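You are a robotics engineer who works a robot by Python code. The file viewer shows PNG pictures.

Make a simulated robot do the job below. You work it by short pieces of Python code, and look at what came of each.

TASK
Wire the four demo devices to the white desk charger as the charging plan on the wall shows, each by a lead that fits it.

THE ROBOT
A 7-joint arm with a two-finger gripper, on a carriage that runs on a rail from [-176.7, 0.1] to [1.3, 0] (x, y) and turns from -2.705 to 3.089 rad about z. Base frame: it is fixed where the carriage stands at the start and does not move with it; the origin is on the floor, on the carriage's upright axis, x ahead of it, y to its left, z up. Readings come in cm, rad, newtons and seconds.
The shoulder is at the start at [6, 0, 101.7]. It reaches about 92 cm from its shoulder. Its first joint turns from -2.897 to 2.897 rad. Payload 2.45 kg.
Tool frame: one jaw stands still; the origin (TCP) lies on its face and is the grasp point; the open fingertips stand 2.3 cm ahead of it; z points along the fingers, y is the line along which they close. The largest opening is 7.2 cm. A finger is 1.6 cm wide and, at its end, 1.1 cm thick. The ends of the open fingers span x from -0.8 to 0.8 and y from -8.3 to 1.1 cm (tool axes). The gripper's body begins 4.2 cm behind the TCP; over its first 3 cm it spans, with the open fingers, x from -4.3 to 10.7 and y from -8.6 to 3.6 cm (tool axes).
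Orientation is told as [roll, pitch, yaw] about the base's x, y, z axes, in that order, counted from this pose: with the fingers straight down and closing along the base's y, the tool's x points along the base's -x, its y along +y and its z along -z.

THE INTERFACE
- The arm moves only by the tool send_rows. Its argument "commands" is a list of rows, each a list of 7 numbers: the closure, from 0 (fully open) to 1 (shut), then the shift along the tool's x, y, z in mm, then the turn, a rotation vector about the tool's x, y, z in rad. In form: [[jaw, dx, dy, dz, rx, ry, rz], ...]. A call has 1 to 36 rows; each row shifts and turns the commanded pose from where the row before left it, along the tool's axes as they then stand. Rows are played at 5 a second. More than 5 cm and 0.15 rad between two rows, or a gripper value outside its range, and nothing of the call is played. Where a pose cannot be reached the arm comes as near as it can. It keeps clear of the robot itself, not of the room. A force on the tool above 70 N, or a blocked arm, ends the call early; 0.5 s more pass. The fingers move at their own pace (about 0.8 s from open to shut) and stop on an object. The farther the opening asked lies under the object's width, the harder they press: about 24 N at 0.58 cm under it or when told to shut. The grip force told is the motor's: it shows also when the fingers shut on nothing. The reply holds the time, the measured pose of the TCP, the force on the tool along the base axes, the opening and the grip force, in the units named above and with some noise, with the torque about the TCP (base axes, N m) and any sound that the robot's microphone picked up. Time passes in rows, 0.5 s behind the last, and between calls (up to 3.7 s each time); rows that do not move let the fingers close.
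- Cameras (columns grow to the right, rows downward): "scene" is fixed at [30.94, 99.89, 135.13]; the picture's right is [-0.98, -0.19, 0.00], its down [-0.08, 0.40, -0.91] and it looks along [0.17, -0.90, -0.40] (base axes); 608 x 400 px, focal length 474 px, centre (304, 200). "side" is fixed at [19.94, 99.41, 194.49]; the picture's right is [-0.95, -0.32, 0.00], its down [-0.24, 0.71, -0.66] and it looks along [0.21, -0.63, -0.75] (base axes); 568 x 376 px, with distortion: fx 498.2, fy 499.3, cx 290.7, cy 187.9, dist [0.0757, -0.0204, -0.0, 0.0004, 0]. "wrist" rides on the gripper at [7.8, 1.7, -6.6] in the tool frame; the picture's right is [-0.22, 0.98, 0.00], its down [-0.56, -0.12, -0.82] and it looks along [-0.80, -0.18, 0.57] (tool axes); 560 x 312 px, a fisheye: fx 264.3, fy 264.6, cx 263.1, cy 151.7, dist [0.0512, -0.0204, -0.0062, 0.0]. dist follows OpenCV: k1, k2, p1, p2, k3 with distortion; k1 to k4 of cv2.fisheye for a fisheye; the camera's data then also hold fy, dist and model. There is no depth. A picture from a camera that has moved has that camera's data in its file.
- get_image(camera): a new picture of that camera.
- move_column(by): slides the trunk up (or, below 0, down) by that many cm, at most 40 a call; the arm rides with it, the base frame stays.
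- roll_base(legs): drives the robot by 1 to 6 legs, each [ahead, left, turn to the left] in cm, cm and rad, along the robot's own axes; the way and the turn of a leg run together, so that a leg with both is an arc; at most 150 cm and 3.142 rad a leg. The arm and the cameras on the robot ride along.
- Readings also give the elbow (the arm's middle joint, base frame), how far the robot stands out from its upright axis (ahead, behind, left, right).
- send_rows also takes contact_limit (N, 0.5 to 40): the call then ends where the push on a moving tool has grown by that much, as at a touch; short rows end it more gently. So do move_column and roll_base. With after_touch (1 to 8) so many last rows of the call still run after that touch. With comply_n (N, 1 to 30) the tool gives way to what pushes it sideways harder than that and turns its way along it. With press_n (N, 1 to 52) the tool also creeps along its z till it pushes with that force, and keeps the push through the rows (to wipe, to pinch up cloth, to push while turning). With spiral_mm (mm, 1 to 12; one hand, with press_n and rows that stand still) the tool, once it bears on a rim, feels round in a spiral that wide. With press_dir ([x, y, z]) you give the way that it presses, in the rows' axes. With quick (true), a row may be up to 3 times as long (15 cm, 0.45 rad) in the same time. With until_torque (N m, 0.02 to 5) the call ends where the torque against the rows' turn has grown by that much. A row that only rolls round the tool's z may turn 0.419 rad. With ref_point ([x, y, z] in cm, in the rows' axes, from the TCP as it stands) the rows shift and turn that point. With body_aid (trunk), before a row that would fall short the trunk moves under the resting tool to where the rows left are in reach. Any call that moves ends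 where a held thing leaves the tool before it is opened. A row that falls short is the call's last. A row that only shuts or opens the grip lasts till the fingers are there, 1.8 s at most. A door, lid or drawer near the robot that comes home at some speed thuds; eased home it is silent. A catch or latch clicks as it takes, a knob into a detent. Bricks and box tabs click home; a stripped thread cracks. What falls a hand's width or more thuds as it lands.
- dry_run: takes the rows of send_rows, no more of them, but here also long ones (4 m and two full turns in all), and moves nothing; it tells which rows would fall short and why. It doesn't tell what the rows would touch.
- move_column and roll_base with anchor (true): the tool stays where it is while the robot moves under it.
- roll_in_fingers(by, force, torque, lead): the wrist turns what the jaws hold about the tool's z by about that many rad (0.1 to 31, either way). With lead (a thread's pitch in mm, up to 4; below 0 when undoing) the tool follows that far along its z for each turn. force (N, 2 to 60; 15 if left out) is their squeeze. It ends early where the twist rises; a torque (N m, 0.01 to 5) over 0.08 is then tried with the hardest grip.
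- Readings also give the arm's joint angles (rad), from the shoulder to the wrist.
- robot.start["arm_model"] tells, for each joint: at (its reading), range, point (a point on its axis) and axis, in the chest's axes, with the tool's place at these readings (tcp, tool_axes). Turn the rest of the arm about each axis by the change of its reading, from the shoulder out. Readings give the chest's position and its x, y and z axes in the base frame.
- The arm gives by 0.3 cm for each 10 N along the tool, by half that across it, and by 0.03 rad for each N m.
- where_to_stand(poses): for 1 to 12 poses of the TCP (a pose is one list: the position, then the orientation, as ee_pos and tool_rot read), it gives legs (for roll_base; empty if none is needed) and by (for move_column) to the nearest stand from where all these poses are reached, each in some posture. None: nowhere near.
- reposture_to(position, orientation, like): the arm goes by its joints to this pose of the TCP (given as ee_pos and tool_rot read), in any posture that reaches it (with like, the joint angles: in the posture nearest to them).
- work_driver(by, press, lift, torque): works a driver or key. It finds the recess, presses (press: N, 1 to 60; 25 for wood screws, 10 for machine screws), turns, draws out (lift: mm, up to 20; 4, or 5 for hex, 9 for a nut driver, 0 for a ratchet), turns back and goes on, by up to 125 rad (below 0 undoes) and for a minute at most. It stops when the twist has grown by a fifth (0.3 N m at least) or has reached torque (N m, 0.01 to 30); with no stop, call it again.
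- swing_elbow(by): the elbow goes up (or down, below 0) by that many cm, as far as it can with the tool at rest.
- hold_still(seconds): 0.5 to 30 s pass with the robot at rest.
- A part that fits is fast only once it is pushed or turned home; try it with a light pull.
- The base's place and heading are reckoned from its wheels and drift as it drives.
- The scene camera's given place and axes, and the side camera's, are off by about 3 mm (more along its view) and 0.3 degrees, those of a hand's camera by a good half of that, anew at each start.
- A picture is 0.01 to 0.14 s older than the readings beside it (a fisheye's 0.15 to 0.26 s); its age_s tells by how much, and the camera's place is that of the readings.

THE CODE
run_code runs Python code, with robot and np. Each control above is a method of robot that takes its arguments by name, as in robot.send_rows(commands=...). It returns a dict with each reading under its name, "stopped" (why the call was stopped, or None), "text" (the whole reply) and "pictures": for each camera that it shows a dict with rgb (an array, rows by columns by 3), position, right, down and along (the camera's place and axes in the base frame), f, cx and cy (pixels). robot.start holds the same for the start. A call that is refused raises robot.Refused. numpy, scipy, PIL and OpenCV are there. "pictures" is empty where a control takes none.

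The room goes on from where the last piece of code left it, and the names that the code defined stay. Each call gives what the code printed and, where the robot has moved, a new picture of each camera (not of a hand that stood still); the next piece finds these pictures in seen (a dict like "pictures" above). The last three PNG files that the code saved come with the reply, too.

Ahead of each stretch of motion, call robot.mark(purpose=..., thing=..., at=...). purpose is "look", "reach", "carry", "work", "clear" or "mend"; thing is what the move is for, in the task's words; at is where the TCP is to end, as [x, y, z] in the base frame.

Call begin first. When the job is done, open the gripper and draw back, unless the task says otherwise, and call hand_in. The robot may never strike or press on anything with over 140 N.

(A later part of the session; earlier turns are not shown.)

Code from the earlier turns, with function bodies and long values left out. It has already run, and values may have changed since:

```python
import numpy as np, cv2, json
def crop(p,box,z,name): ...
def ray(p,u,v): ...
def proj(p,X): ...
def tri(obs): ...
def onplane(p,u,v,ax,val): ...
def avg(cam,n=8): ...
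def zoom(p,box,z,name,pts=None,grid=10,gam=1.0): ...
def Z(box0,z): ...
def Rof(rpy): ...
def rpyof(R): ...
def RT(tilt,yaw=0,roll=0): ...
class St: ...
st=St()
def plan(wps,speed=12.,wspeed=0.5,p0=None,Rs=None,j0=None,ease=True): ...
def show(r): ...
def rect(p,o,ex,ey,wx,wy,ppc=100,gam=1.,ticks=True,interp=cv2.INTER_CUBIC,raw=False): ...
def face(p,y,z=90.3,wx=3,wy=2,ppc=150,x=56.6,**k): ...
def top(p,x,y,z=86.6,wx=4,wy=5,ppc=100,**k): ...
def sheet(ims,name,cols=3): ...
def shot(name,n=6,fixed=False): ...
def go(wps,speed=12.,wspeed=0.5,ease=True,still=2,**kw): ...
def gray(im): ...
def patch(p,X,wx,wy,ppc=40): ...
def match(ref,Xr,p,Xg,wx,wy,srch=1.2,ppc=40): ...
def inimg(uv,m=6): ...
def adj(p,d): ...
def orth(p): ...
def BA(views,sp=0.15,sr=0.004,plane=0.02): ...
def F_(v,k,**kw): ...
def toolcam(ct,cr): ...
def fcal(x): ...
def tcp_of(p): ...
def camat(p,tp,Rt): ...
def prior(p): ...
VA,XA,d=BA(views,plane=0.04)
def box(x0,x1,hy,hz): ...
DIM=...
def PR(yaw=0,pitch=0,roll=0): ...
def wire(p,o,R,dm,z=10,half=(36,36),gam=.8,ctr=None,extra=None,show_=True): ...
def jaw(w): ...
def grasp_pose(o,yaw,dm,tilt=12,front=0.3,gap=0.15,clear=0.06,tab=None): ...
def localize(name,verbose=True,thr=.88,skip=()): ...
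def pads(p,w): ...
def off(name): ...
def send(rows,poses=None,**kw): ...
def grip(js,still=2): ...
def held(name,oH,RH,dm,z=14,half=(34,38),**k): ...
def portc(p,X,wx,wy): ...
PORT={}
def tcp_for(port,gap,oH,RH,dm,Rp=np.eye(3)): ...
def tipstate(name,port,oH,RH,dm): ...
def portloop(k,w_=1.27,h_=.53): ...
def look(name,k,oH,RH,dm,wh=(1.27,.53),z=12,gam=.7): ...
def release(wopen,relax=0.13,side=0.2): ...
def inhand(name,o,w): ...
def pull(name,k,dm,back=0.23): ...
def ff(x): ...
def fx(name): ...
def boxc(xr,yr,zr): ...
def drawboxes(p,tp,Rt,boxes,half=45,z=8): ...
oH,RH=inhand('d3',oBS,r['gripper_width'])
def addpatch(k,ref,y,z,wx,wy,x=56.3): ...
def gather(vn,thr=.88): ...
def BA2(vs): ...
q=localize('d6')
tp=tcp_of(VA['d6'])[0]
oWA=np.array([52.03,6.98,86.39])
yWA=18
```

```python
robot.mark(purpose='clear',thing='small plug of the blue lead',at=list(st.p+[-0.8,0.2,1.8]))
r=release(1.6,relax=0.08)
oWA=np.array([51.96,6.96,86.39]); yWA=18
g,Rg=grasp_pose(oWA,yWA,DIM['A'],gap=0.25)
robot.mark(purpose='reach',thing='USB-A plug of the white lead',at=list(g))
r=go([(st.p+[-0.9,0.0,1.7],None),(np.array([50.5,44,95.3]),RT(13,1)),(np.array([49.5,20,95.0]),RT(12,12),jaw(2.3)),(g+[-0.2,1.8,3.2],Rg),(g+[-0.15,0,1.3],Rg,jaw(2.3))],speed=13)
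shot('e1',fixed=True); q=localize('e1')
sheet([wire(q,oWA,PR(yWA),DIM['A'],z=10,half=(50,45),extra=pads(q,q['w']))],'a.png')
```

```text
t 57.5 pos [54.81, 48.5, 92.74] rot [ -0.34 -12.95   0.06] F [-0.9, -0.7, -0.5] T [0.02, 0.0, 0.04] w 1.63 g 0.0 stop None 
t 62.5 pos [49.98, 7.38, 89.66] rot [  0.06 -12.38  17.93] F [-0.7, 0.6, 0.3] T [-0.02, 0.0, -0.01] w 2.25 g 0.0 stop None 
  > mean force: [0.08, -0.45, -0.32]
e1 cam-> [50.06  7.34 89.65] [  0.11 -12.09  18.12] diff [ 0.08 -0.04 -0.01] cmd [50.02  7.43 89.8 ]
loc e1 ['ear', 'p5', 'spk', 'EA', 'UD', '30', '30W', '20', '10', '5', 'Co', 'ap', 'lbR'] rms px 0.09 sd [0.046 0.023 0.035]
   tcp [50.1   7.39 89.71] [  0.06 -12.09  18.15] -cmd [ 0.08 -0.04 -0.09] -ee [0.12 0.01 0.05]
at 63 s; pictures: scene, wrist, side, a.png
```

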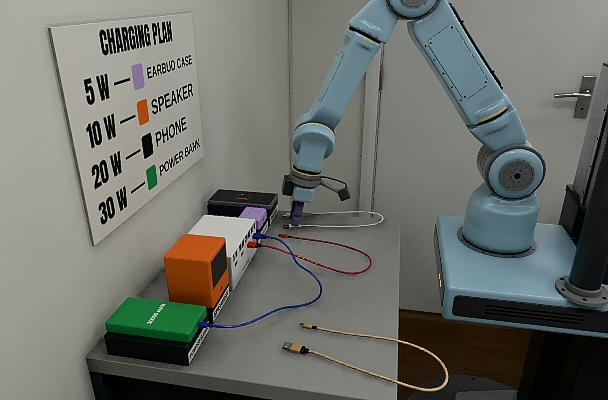

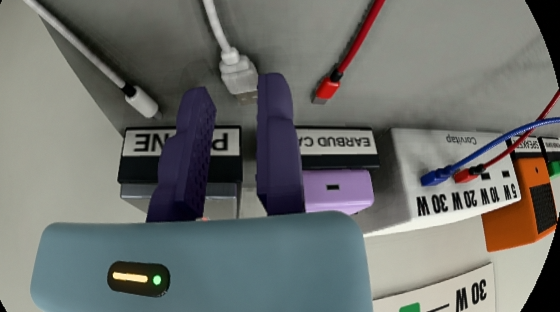

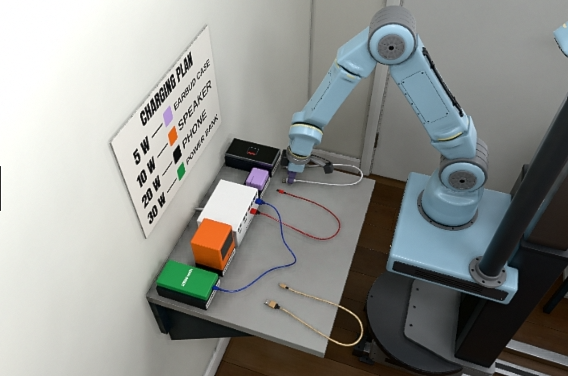

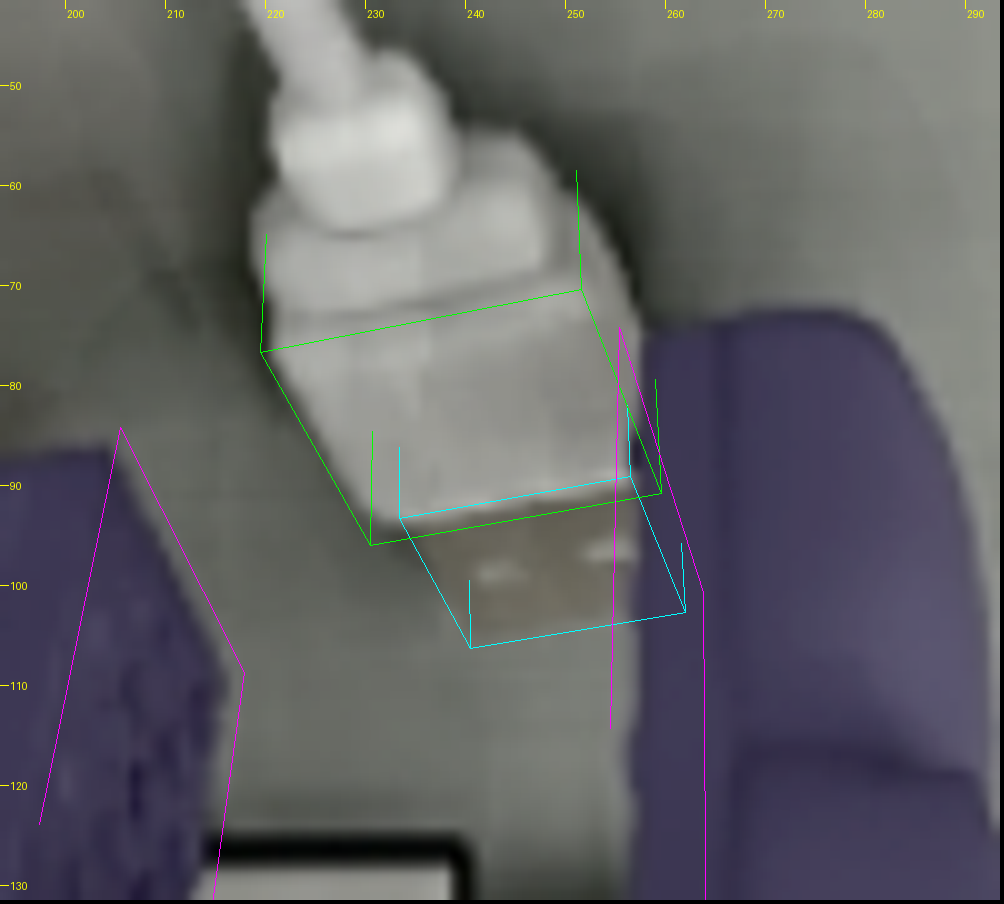

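```python
oWA=oWA+PR(yWA)@[-0.08,0.01,-0.01]
g,Rg=grasp_pose(oWA,yWA,DIM['A'],gap=0.22)
r=go([(g-off('e1')*0.7,Rg)],speed=2.0,contact_limit=4,still=0)
if not r['stopped']:
    r=grip([jaw(1.6),1.0],still=1)
shot('e2'); q=localize('e2'); print('want',g)
oH,RH=inhand('e2',oWA,r['gripper_width']); print(oH)
sheet([held('e2',oH,RH,DIM['A'])],'a.png')
```

```text
t 63.9 pos [50.06, 7.4, 88.48] rot [  0.06 -12.38  17.93] F [-0.2, -0.7, -0.1] T [0.01, 0.0, 0.02] w 2.25 g 0.0 stop None 
t 65.1 pos [50.05, 7.4, 88.48] rot [  0.06 -12.38  17.93] F [-0.3, 0.2, -0.3] T [0.01, 0.03, -0.02] w 1.49 g 24.1 stop None 
  > mean force: [0.05, 0.13, 0.16]
e2 cam-> [50.13  7.28 88.47] [  0.05 -12.16  18.08] diff [ 0.08 -0.12 -0.01] cmd [50.04  7.41 88.57]
loc e2 ['ear', 'p5', 'spk', 'EA', 'UD', '30', '30W', '20', '10', '5', 'Co', 'ap', 'lbR'] rms px 0.08 sd [0.045 0.023 0.034]
   tcp [50.11  7.3  88.52] [ 1.000e-02 -1.215e+01  1.812e+01] -cmd [ 0.07 -0.11 -0.05] -ee [ 0.06 -0.1   0.04]
want [50.09675068  7.38502658 88.50106883]
[-1.0865343  -0.745       2.42089802]
at 65 s; pictures: scene, wrist, side, a.png
```

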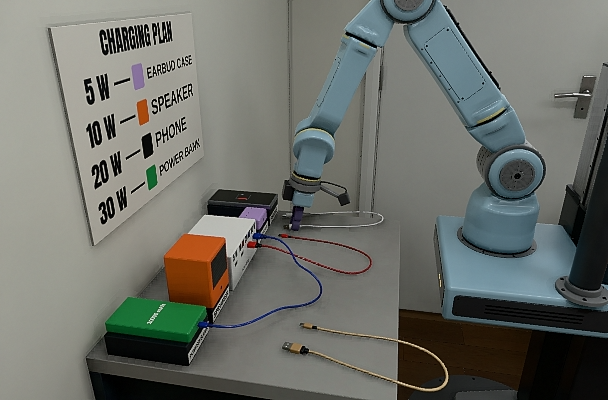

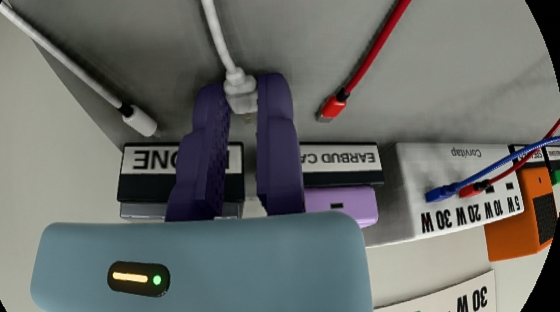

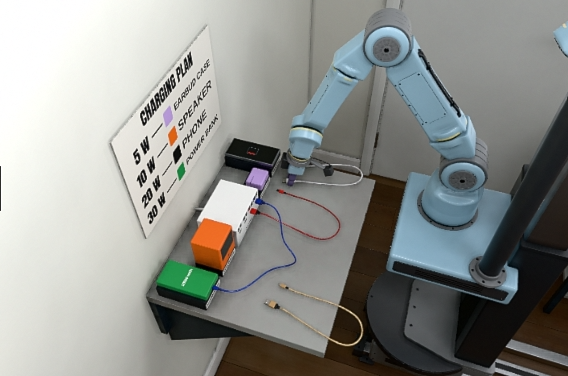

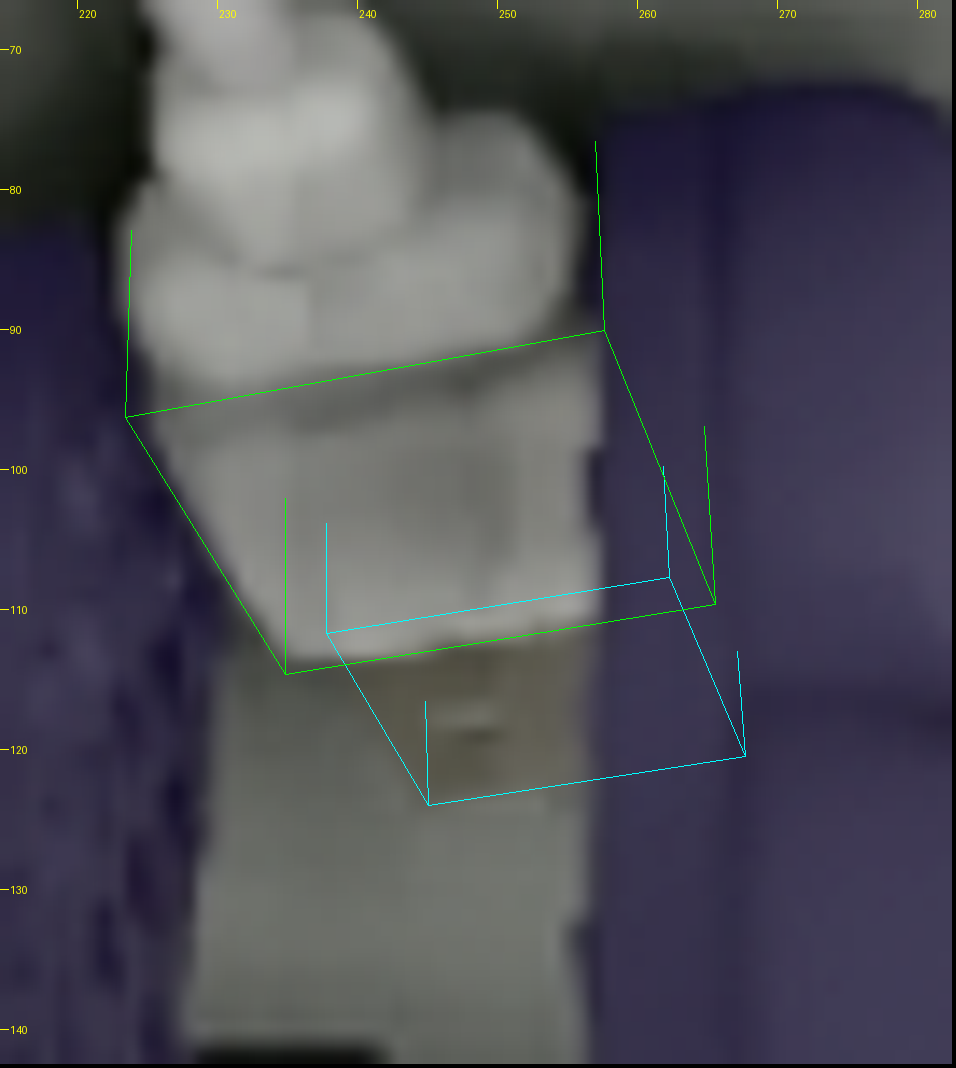

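```python
t_,R_=tcp_for(PORT['p10']+[0,0.04,0.015],0.45,oH,RH,DIM['A']); print(t_,np.degrees(rpyof(R_)))
robot.mark(purpose='carry',thing='USB-A plug of the white lead to the 10 W port',at=list(t_))
r=go([(st.p+[0,0.3,3.0],None),(np.array([50.4,13,95.3]),RT(12,16)),(np.array([51.4,24,95.6]),RT(12,7)),(t_+[-0.9,-0.1,1.5],R_),(t_+[-0.5,0,0.1],R_),(t_,R_)],speed=9)
shot('e3',fixed=True); q=localize('e3'); e=look('e3','p10',oH,RH,DIM['A'],wh=(1.35,.59))
```

```text
[52.93129997 28.02197703 92.62048057] [ 6.19493229e-03 -1.21529998e+01 -6.99124123e-15]
t 69.8 pos [52.8, 28.02, 92.65] rot [ -0.17 -12.43   0.06] F [0.1, -0.5, 0.6] T [0.01, 0.02, 0.01] w 1.49 g 24.0 stop None 
  > mean force: [0.15, -0.21, 0.08]
e3 cam-> [52.94 27.89 92.68] [ -0.12 -12.46   0.2 ] diff [ 0.14 -0.13  0.03] cmd [52.93 28.02 92.62]
loc e3 ['ear', 'p5', 'spk', 'PH', 'UD', 'SE', '30', '30W', '5', 'SP', 'AK', 'ER', 'NK', 'lbR'] rms px 0.05 sd [0.019 0.021 0.023]
   tcp [52.86 28.04 92.66] [ -0.15 -12.45   0.2 ] -cmd [-0.07  0.02  0.04] -ee [0.06 0.02 0.01]
tip - port [-0.51   0.061  0.071] plug rpy [-0.15 -0.3   0.17]
at 70 s; pictures: scene, wrist, side, a.png
```

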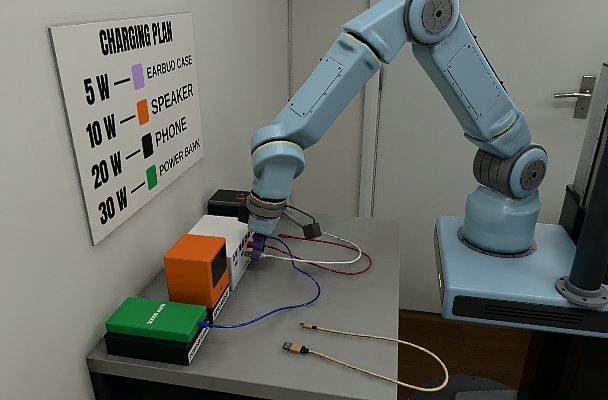

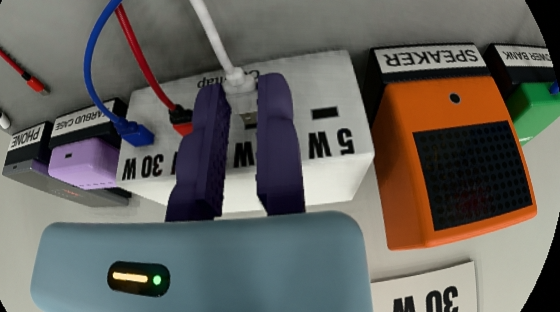

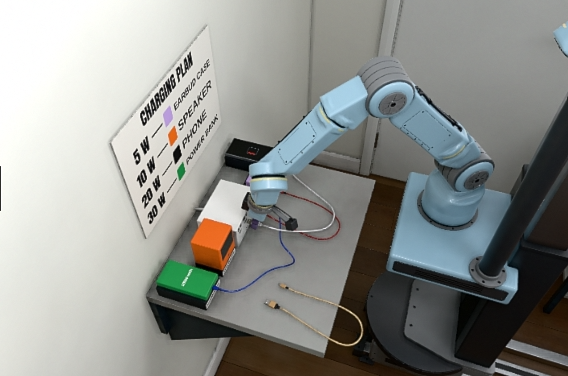

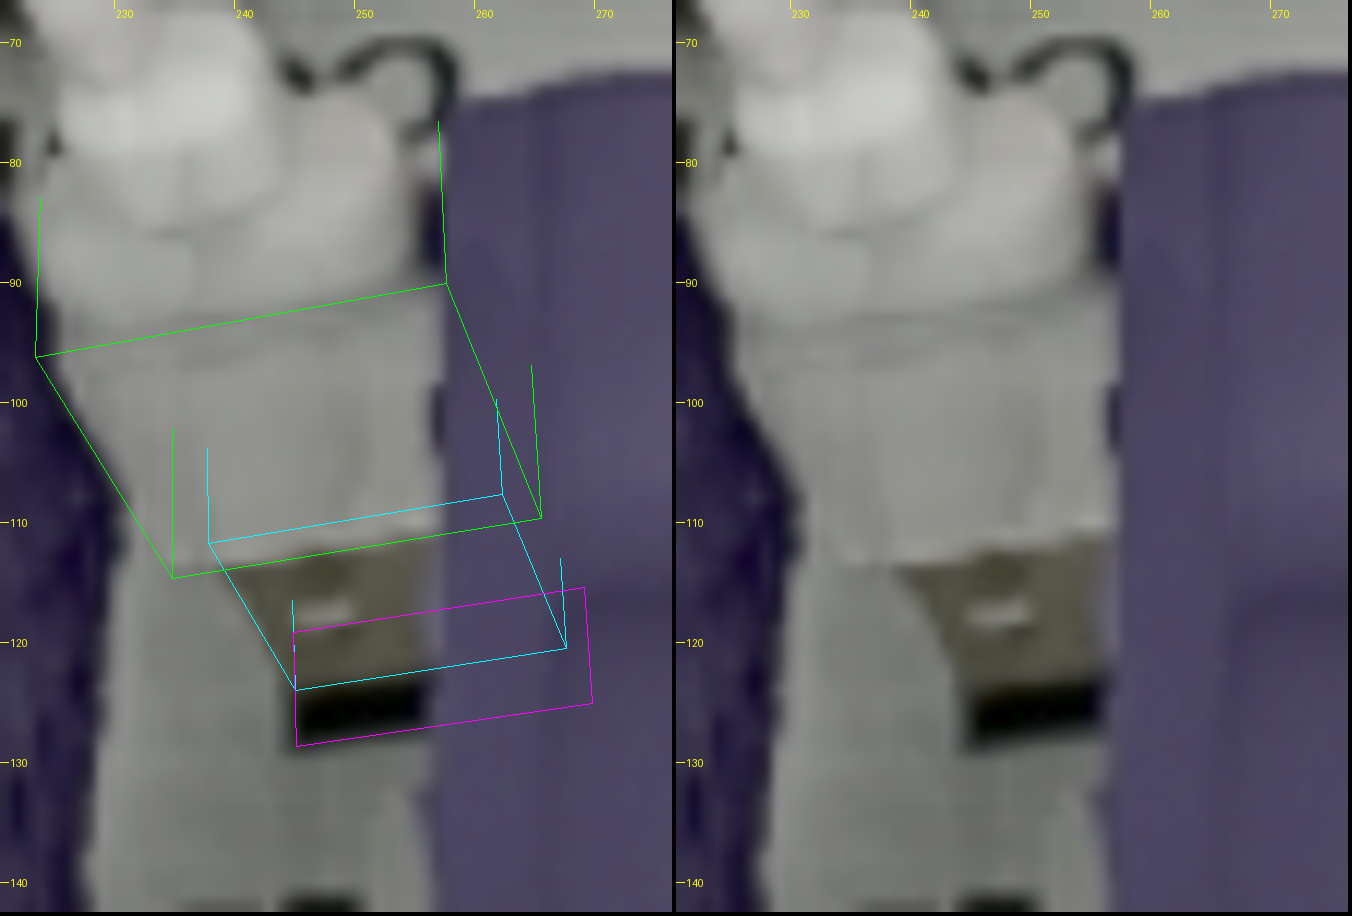

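```python
robot.mark(purpose='work',thing='press the white USB-A plug into the 10 W port',at=list(st.p+[1.6,0,0]))
r=go([(st.p+[0.3,-0.02,-0.06],None),(st.p+[2.0,-0.02,-0.06],None)],speed=0.9,ease=False,contact_limit=18)
shot('e4',n=3); q=localize('e4'); e=look('e4','p10',oH,RH,DIM['A'])
```

```text
t 72.8 pos [54.49, 28.13, 92.69] rot [ -0.17 -11.8   -0.11] F [-11.1, 0.1, 1.7] T [-0.02, 0.21, -0.07] w 1.49 g 23.6 stop None 
  > mean force: [-10.92, -0.35, 0.99]
  > heard: snap
e4 cam-> [54.72 28.03 92.62] [ -0.2  -11.81   0.12] diff [ 0.23 -0.1  -0.07] cmd [54.93 28.   92.56]
loc e4 ['ear', 'p5', 'spk', 'UD', 'SE', '30', '30W', '5', 'ap', 'SP', 'AK', 'ER', 'NK', 'lbR'] rms px 0.08 sd [0.018 0.019 0.02 ]
   tcp [54.6  28.02 92.63] [ -0.21 -11.77   0.03] -cmd [-0.34  0.02  0.07] -ee [ 0.11 -0.11 -0.06]
tip - port [1.199 0.029 0.009] plug rpy [-0.21  0.38 -0.02]
at 73 s; pictures: scene, wrist, side, a.png
```

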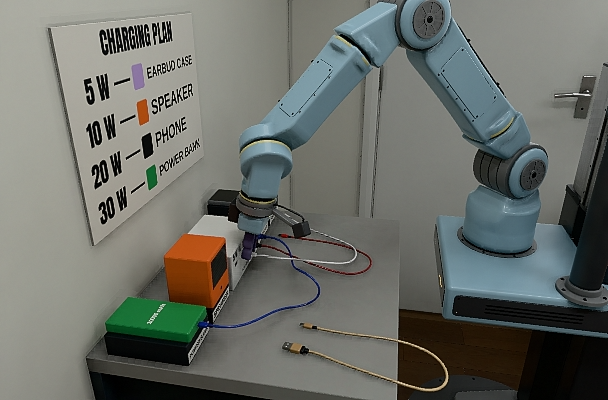

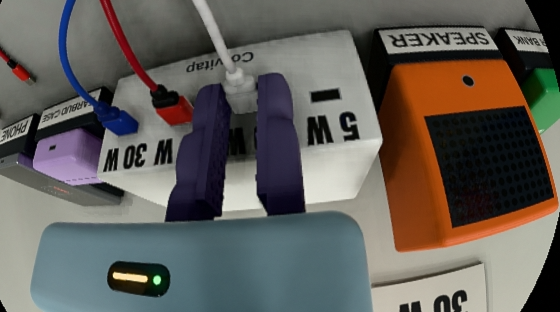

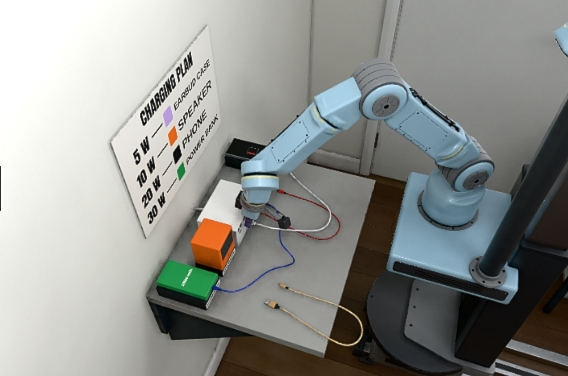

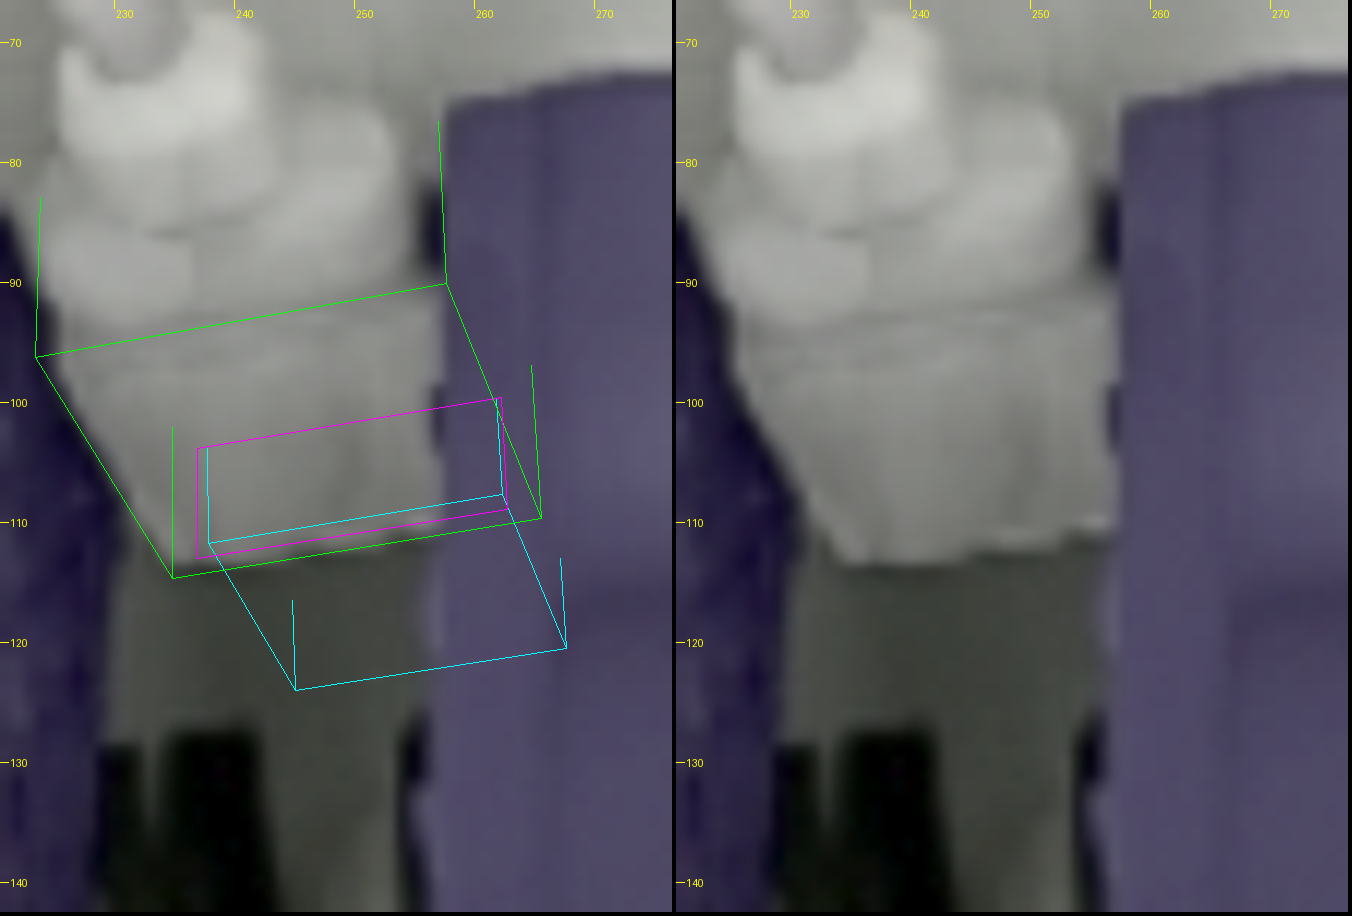

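```python
robot.mark(purpose='work',thing='light pull on the white USB-A plug',at=list(tcp_of(q)[0]-[0.1,0,0]))
pull('e4','p10',DIM['A'],back=0.24)
Sx,Dx=fx('e4p'); S3,D3=fx('e3')
sheet([top(p,44,14,z=86.4,wx=34,wy=28,ppc=25) for p in(Dx,D3)],'a.png')
sheet([top(VA[v],50,8,z=86.4,wx=16,wy=16,ppc=45) for v in('e3','e4p')],'b.png')
```

```text
t 73.7 pos [54.46, 28.11, 92.67] rot [  0.06 -12.55   0.  ] F [3.2, 0.4, -0.2] T [0.04, -0.03, 0.07] w 1.49 g 24.0 stop None 
  > mean force: [1.46, 1.58, -0.14]
e4p cam-> [54.7  27.95 92.64] [ -0.12 -12.36   0.1 ] diff [ 0.24 -0.16 -0.03] cmd [54.36 28.   92.59]
tip - port [1.201 0.032 0.015] plug rpy [-0.09 -0.2   0.14]
at 74 s; pictures: scene, wrist, side, a.png, b.png
```

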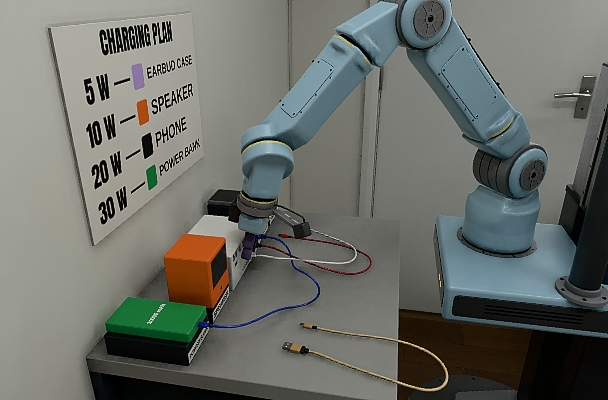

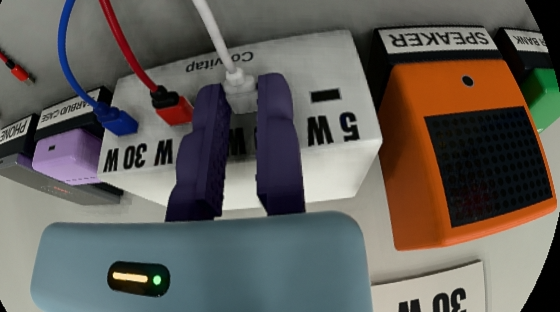

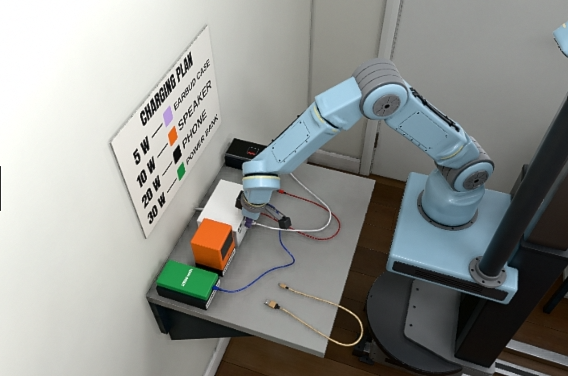

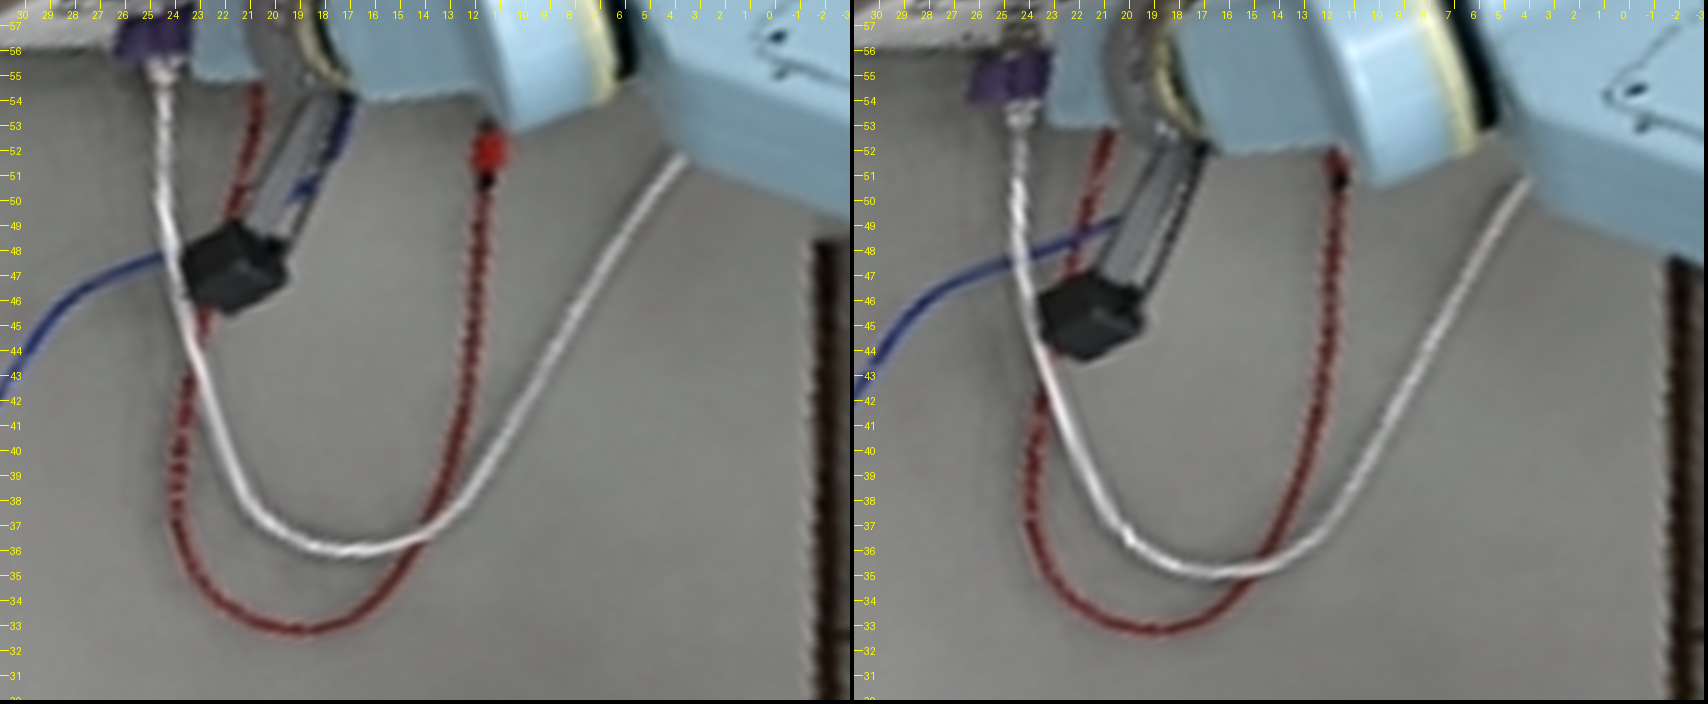

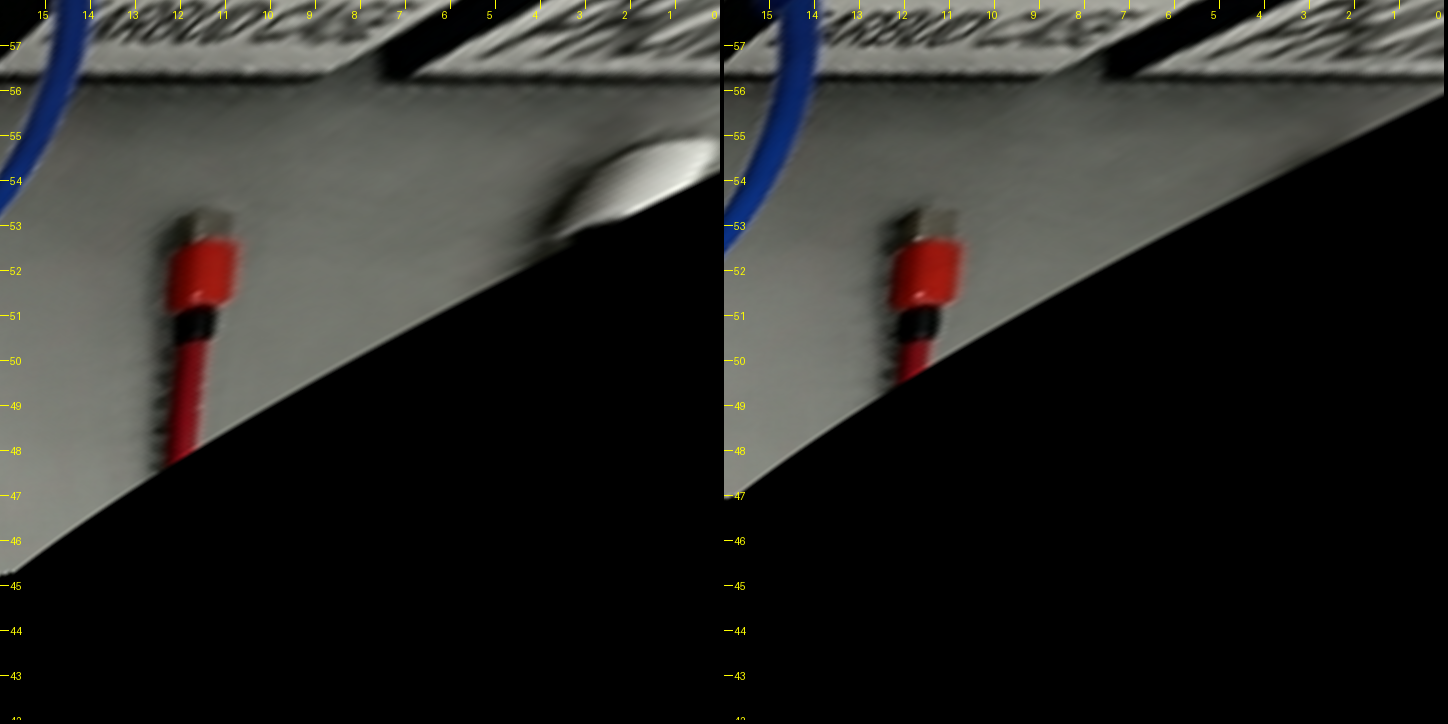

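```python
def circ(x,r,n=25): a=np.linspace(0,2*np.pi,n); return np.c_[np.full(n,x),r*np.cos(a),r*np.sin(a)]
def barrel(o,R,dm): return [np.array(o)+circ(x,r)@R.T for x,r in[(0,dm['bw']),(-dm['BL'],dm['bw']),(dm['L'],dm['hw']),(0,dm['hw'])]]
DIM['B'].update(L=.9,hw=.26,ht=.26,BL=1.8,bw=.46,bt=.46)
oWS=np.array([53.85,1.68,86.49]); yWS=20
sheet([wire(VA[v],oWS,PR(yWS),DIM['B'],z=9,half=(24,26),show_=False,extra=barrel(oWS,PR(yWS),DIM['B']),gam=.7) for v in['a1','a2','b3','c3','e1','e2']],'a.png',3)
sheet([face(VA[v],38.4,z=97,x=56.22,wx=10,wy=4,ppc=60) for v in('e3','a4')],'b.png')
```

```text
at 74 s; pictures: a.png, b.png
```

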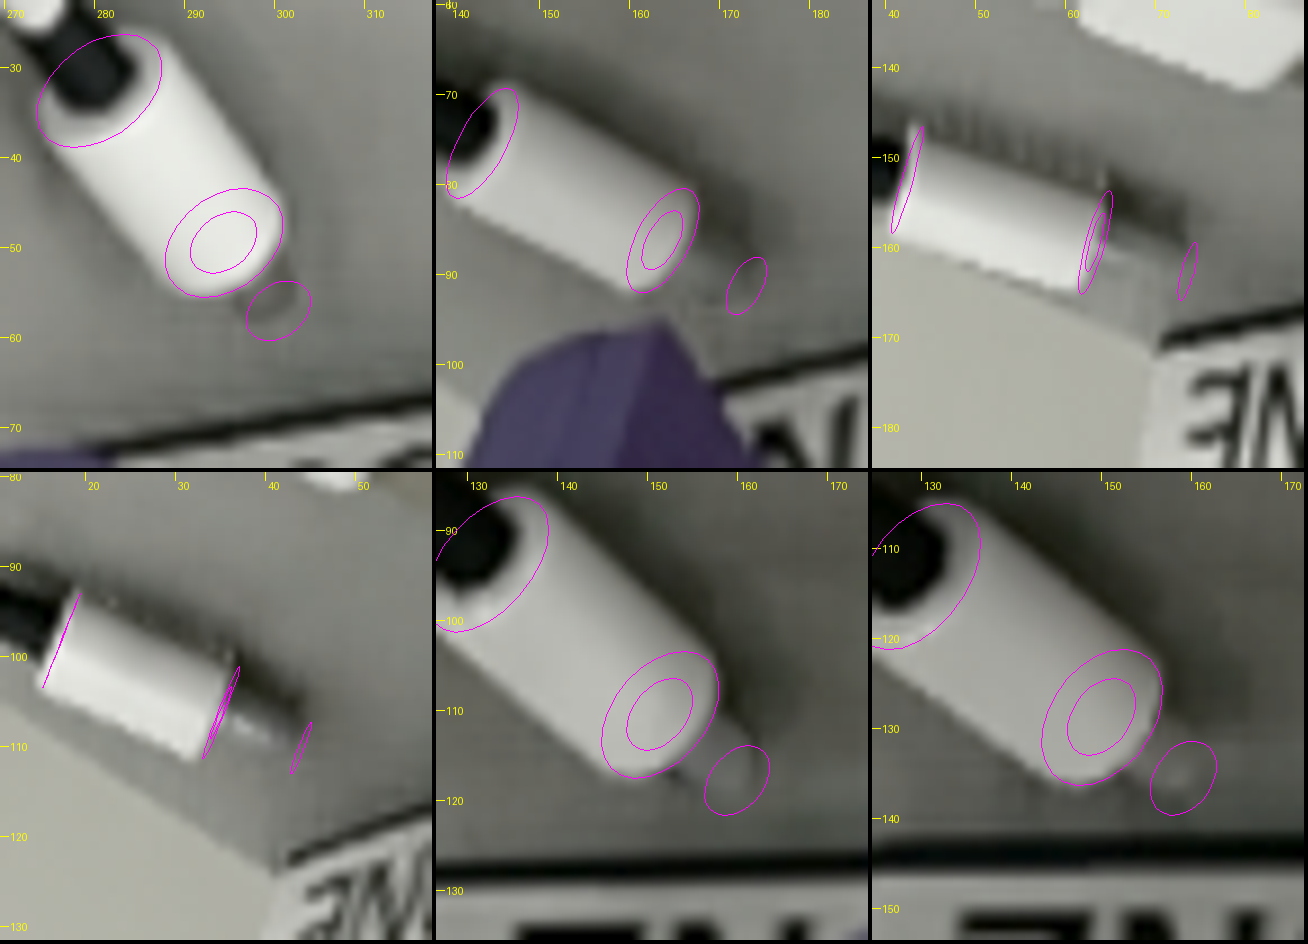

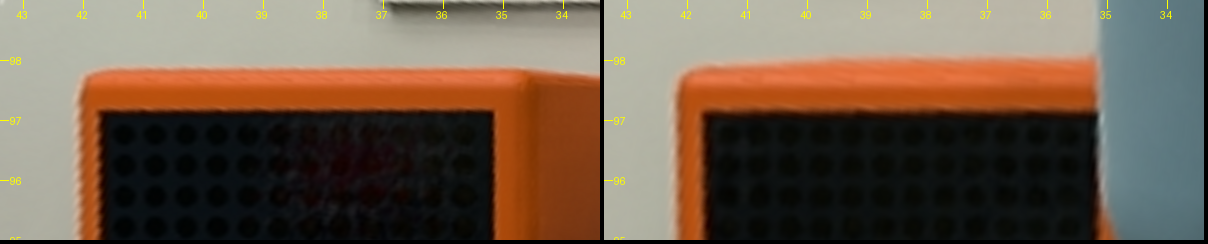

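```python
DIM['B'].update(L=.8)
robot.mark(purpose='clear',thing='USB-A plug of the white lead',at=list(st.p+[-0.5,0.2,1.8]))
r=release(2.05,relax=0.08)
oWS=np.array([54.6,1.35,86.49]); yWS=-36
g,Rg=grasp_pose(oWS,yWS,DIM['B'],tilt=24,front=0.25,gap=0.3,clear=0.03); print(g)
robot.mark(purpose='reach',thing='barrel plug of the white lead',at=list(g))
r=go([(st.p+[-0.5,0.05,1.9],None),(np.array([52.2,22,95.2]),RT(14,-6)),(np.array([51.6,9,93.3]),RT(21,-28)),(g+[-0.4,0.3,1.5],Rg,jaw(1.9))],speed=10)
shot('f1',fixed=True); q=localize('f1')
def wb_(q,o,R,z=12,half=(42,38),gam=.7,extra=[]): return wire(q,o,R,DIM['B'],z=z,half=half,show_=False,extra=barrel(o,R,DIM['B'])+extra,gam=gam)
sheet([wb_(q,oWS,PR(yWS),extra=pads(q,q['w']))],'a.png')
Sx,Dx=fx('f1')
sheet([top(p,52.5,2.5,z=86.49,wx=7,wy=8,ppc=70) for p in(q,Sx,Dx)],'b.png')
```

```text
t 74.8 pos [54.38, 28.18, 92.64] rot [  0.06 -12.55   0.  ] F [0.1, 0.3, 0.3] T [-0.02, 0.01, 0.01] w 2.07 g 0.2 stop None 
[53.49637273  3.09124381 88.48154387]
t 79.1 pos [53.08, 3.25, 89.96] rot [ -0.11 -24.01 -35.81] F [0.3, 0.6, 0.3] T [-0.02, 0.01, -0.03] w 1.91 g 0.1 stop None 
  > mean force: [0.03, -0.11, 0.12]
f1 cam-> [53.17  3.3  89.93] [ -0.27 -23.99 -35.78] diff [ 0.09  0.05 -0.03] cmd [53.1   3.39 89.98]
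loc f1 ['ear', 'PH', 'SE'] rms px 0.09 sd [0.03  0.024 0.023]
   tcp [53.18  3.36 89.9 ] [ -0.24 -23.96 -35.79] -cmd [ 0.08 -0.04 -0.08] -ee [ 0.1   0.11 -0.06]
at 79 s; pictures: scene, wrist, side, a.png, b.png
```

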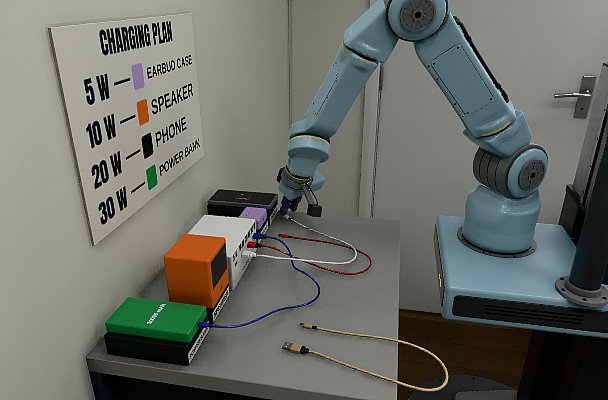

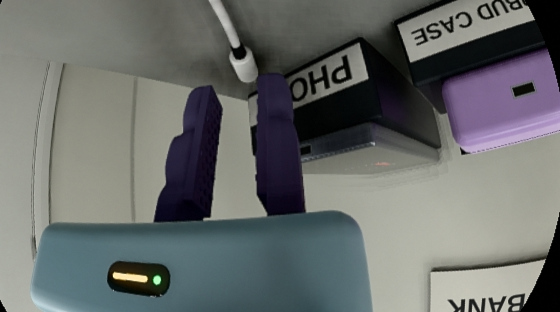

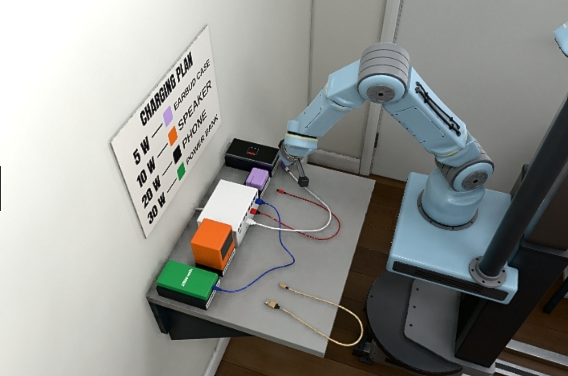

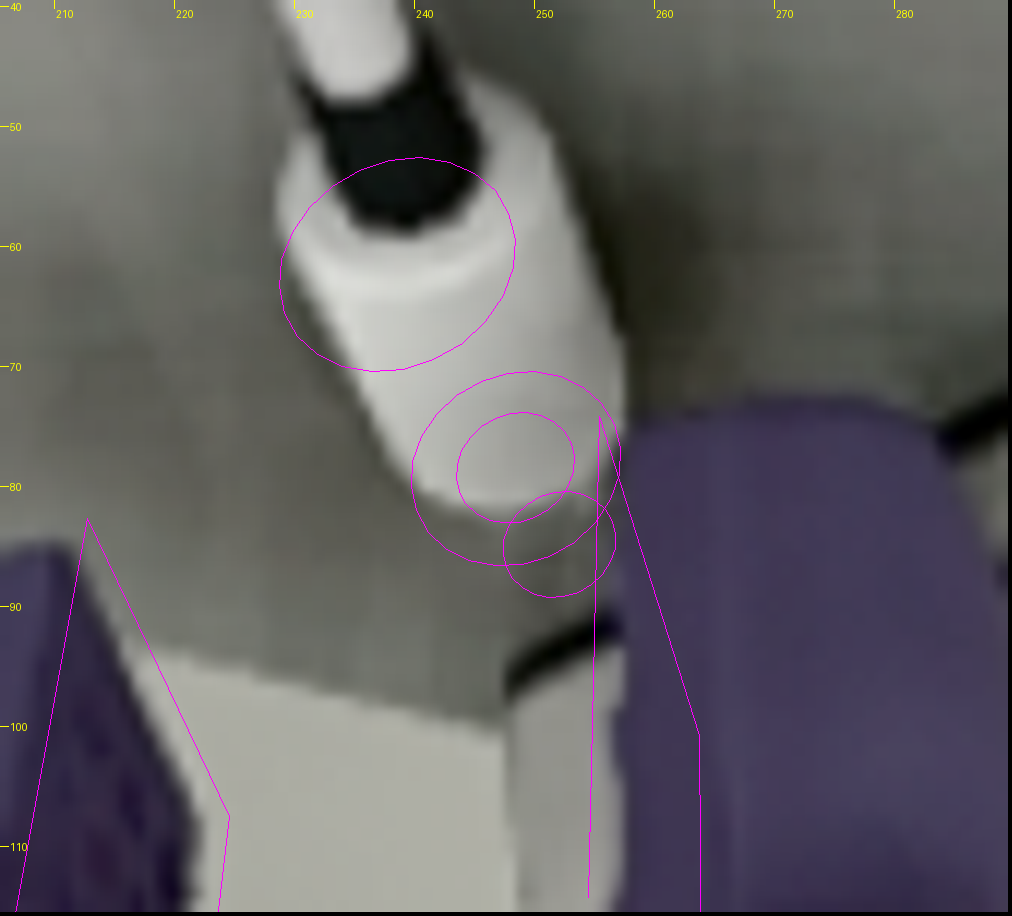

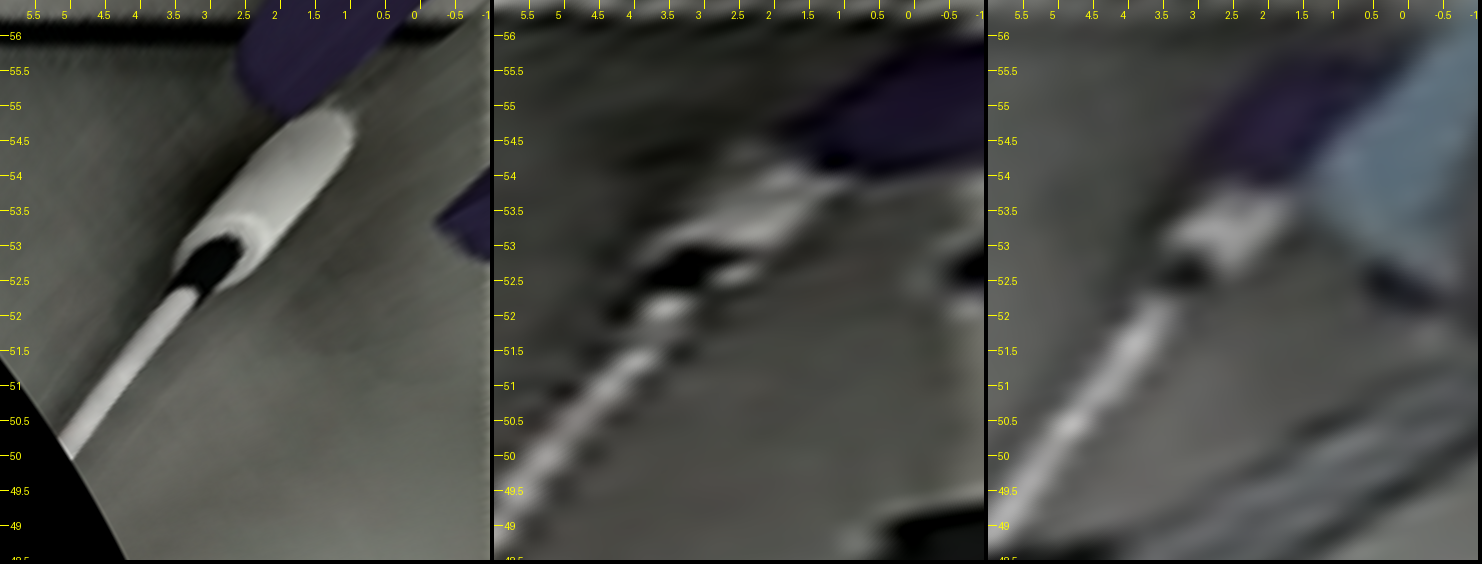

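```python
a_=onplane(q,239.9,54.5,2,86.49); b_=onplane(q,248.7,74.2,2,86.49); print(a_,b_,np.linalg.norm(b_-a_),np.degrees(np.arctan2(*(b_-a_)[[1,0]])))
yWS=float(np.degrees(np.arctan2(*(b_-a_)[[1,0]]))); oWS=(a_+b_)/2+PR(yWS)@[.9,0,0]
sheet([wb_(q,oWS,PR(yWS),z=16,half=(26,34))],'a.png')
```

```text
[52.83875132  2.89856748 86.49      ] [54.31816876  1.71185215 86.49      ] 1.8965677478736191 -38.7348576441115
at 79 s; pictures: a.png
```

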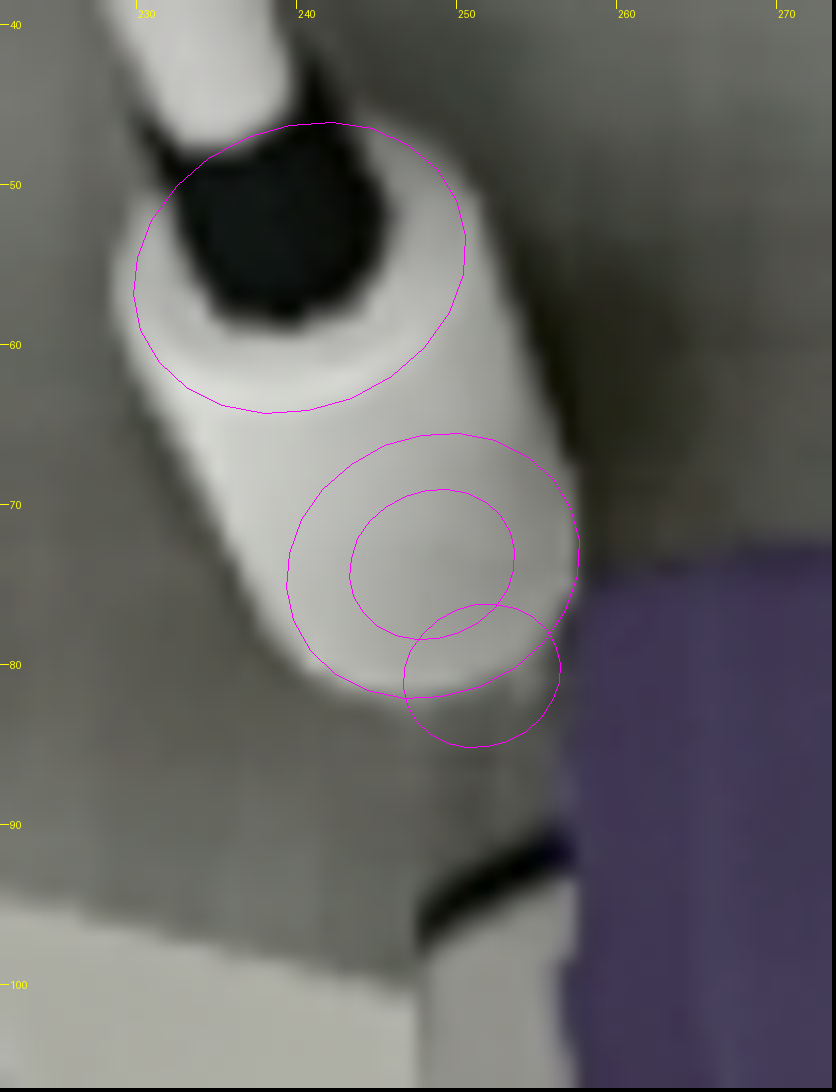

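```python
DIM['B'].update(bw=.48,bt=.48); oWS[2]=86.5
g,Rg=grasp_pose(oWS,yWS,DIM['B'],tilt=24,front=0.2,gap=0.2,clear=0.02)
o_=off('f1')*0.7
r=go([(g-o_+[0,0,0.9],Rg),(g-o_,Rg)],speed=1.8,contact_limit=4,still=2)
shot('f2'); q=localize('f2'); print('want',g)
sheet([wb_(q,oWS,PR(yWS),extra=pads(q,q['w']))],'a.png')
```

```text
t 80.9 pos [53.29, 3.6, 88.61] rot [ -0.06 -23.95 -38.62] F [0.0, 0.7, -0.6] T [-0.02, 0.0, -0.02] w 1.91 g 0.0 stop None 
  > mean force: [0.12, 0.27, -0.15]
f2 cam-> [53.46  3.33 88.6 ] [ -0.26 -24.01 -38.47] diff [ 0.17 -0.27 -0.01] cmd [53.19  3.47 88.53]
loc f2 ['PH', 'SE'] rms px 0.1 sd [0.044 0.025 0.028]
   tcp [53.39  3.45 88.51] [ -0.24 -23.99 -38.48] -cmd [ 0.19 -0.01 -0.02] -ee [ 0.1  -0.15 -0.1 ]
want [53.25016173  3.44029357 88.47154387]
at 81 s; pictures: scene, wrist, side, a.png
```

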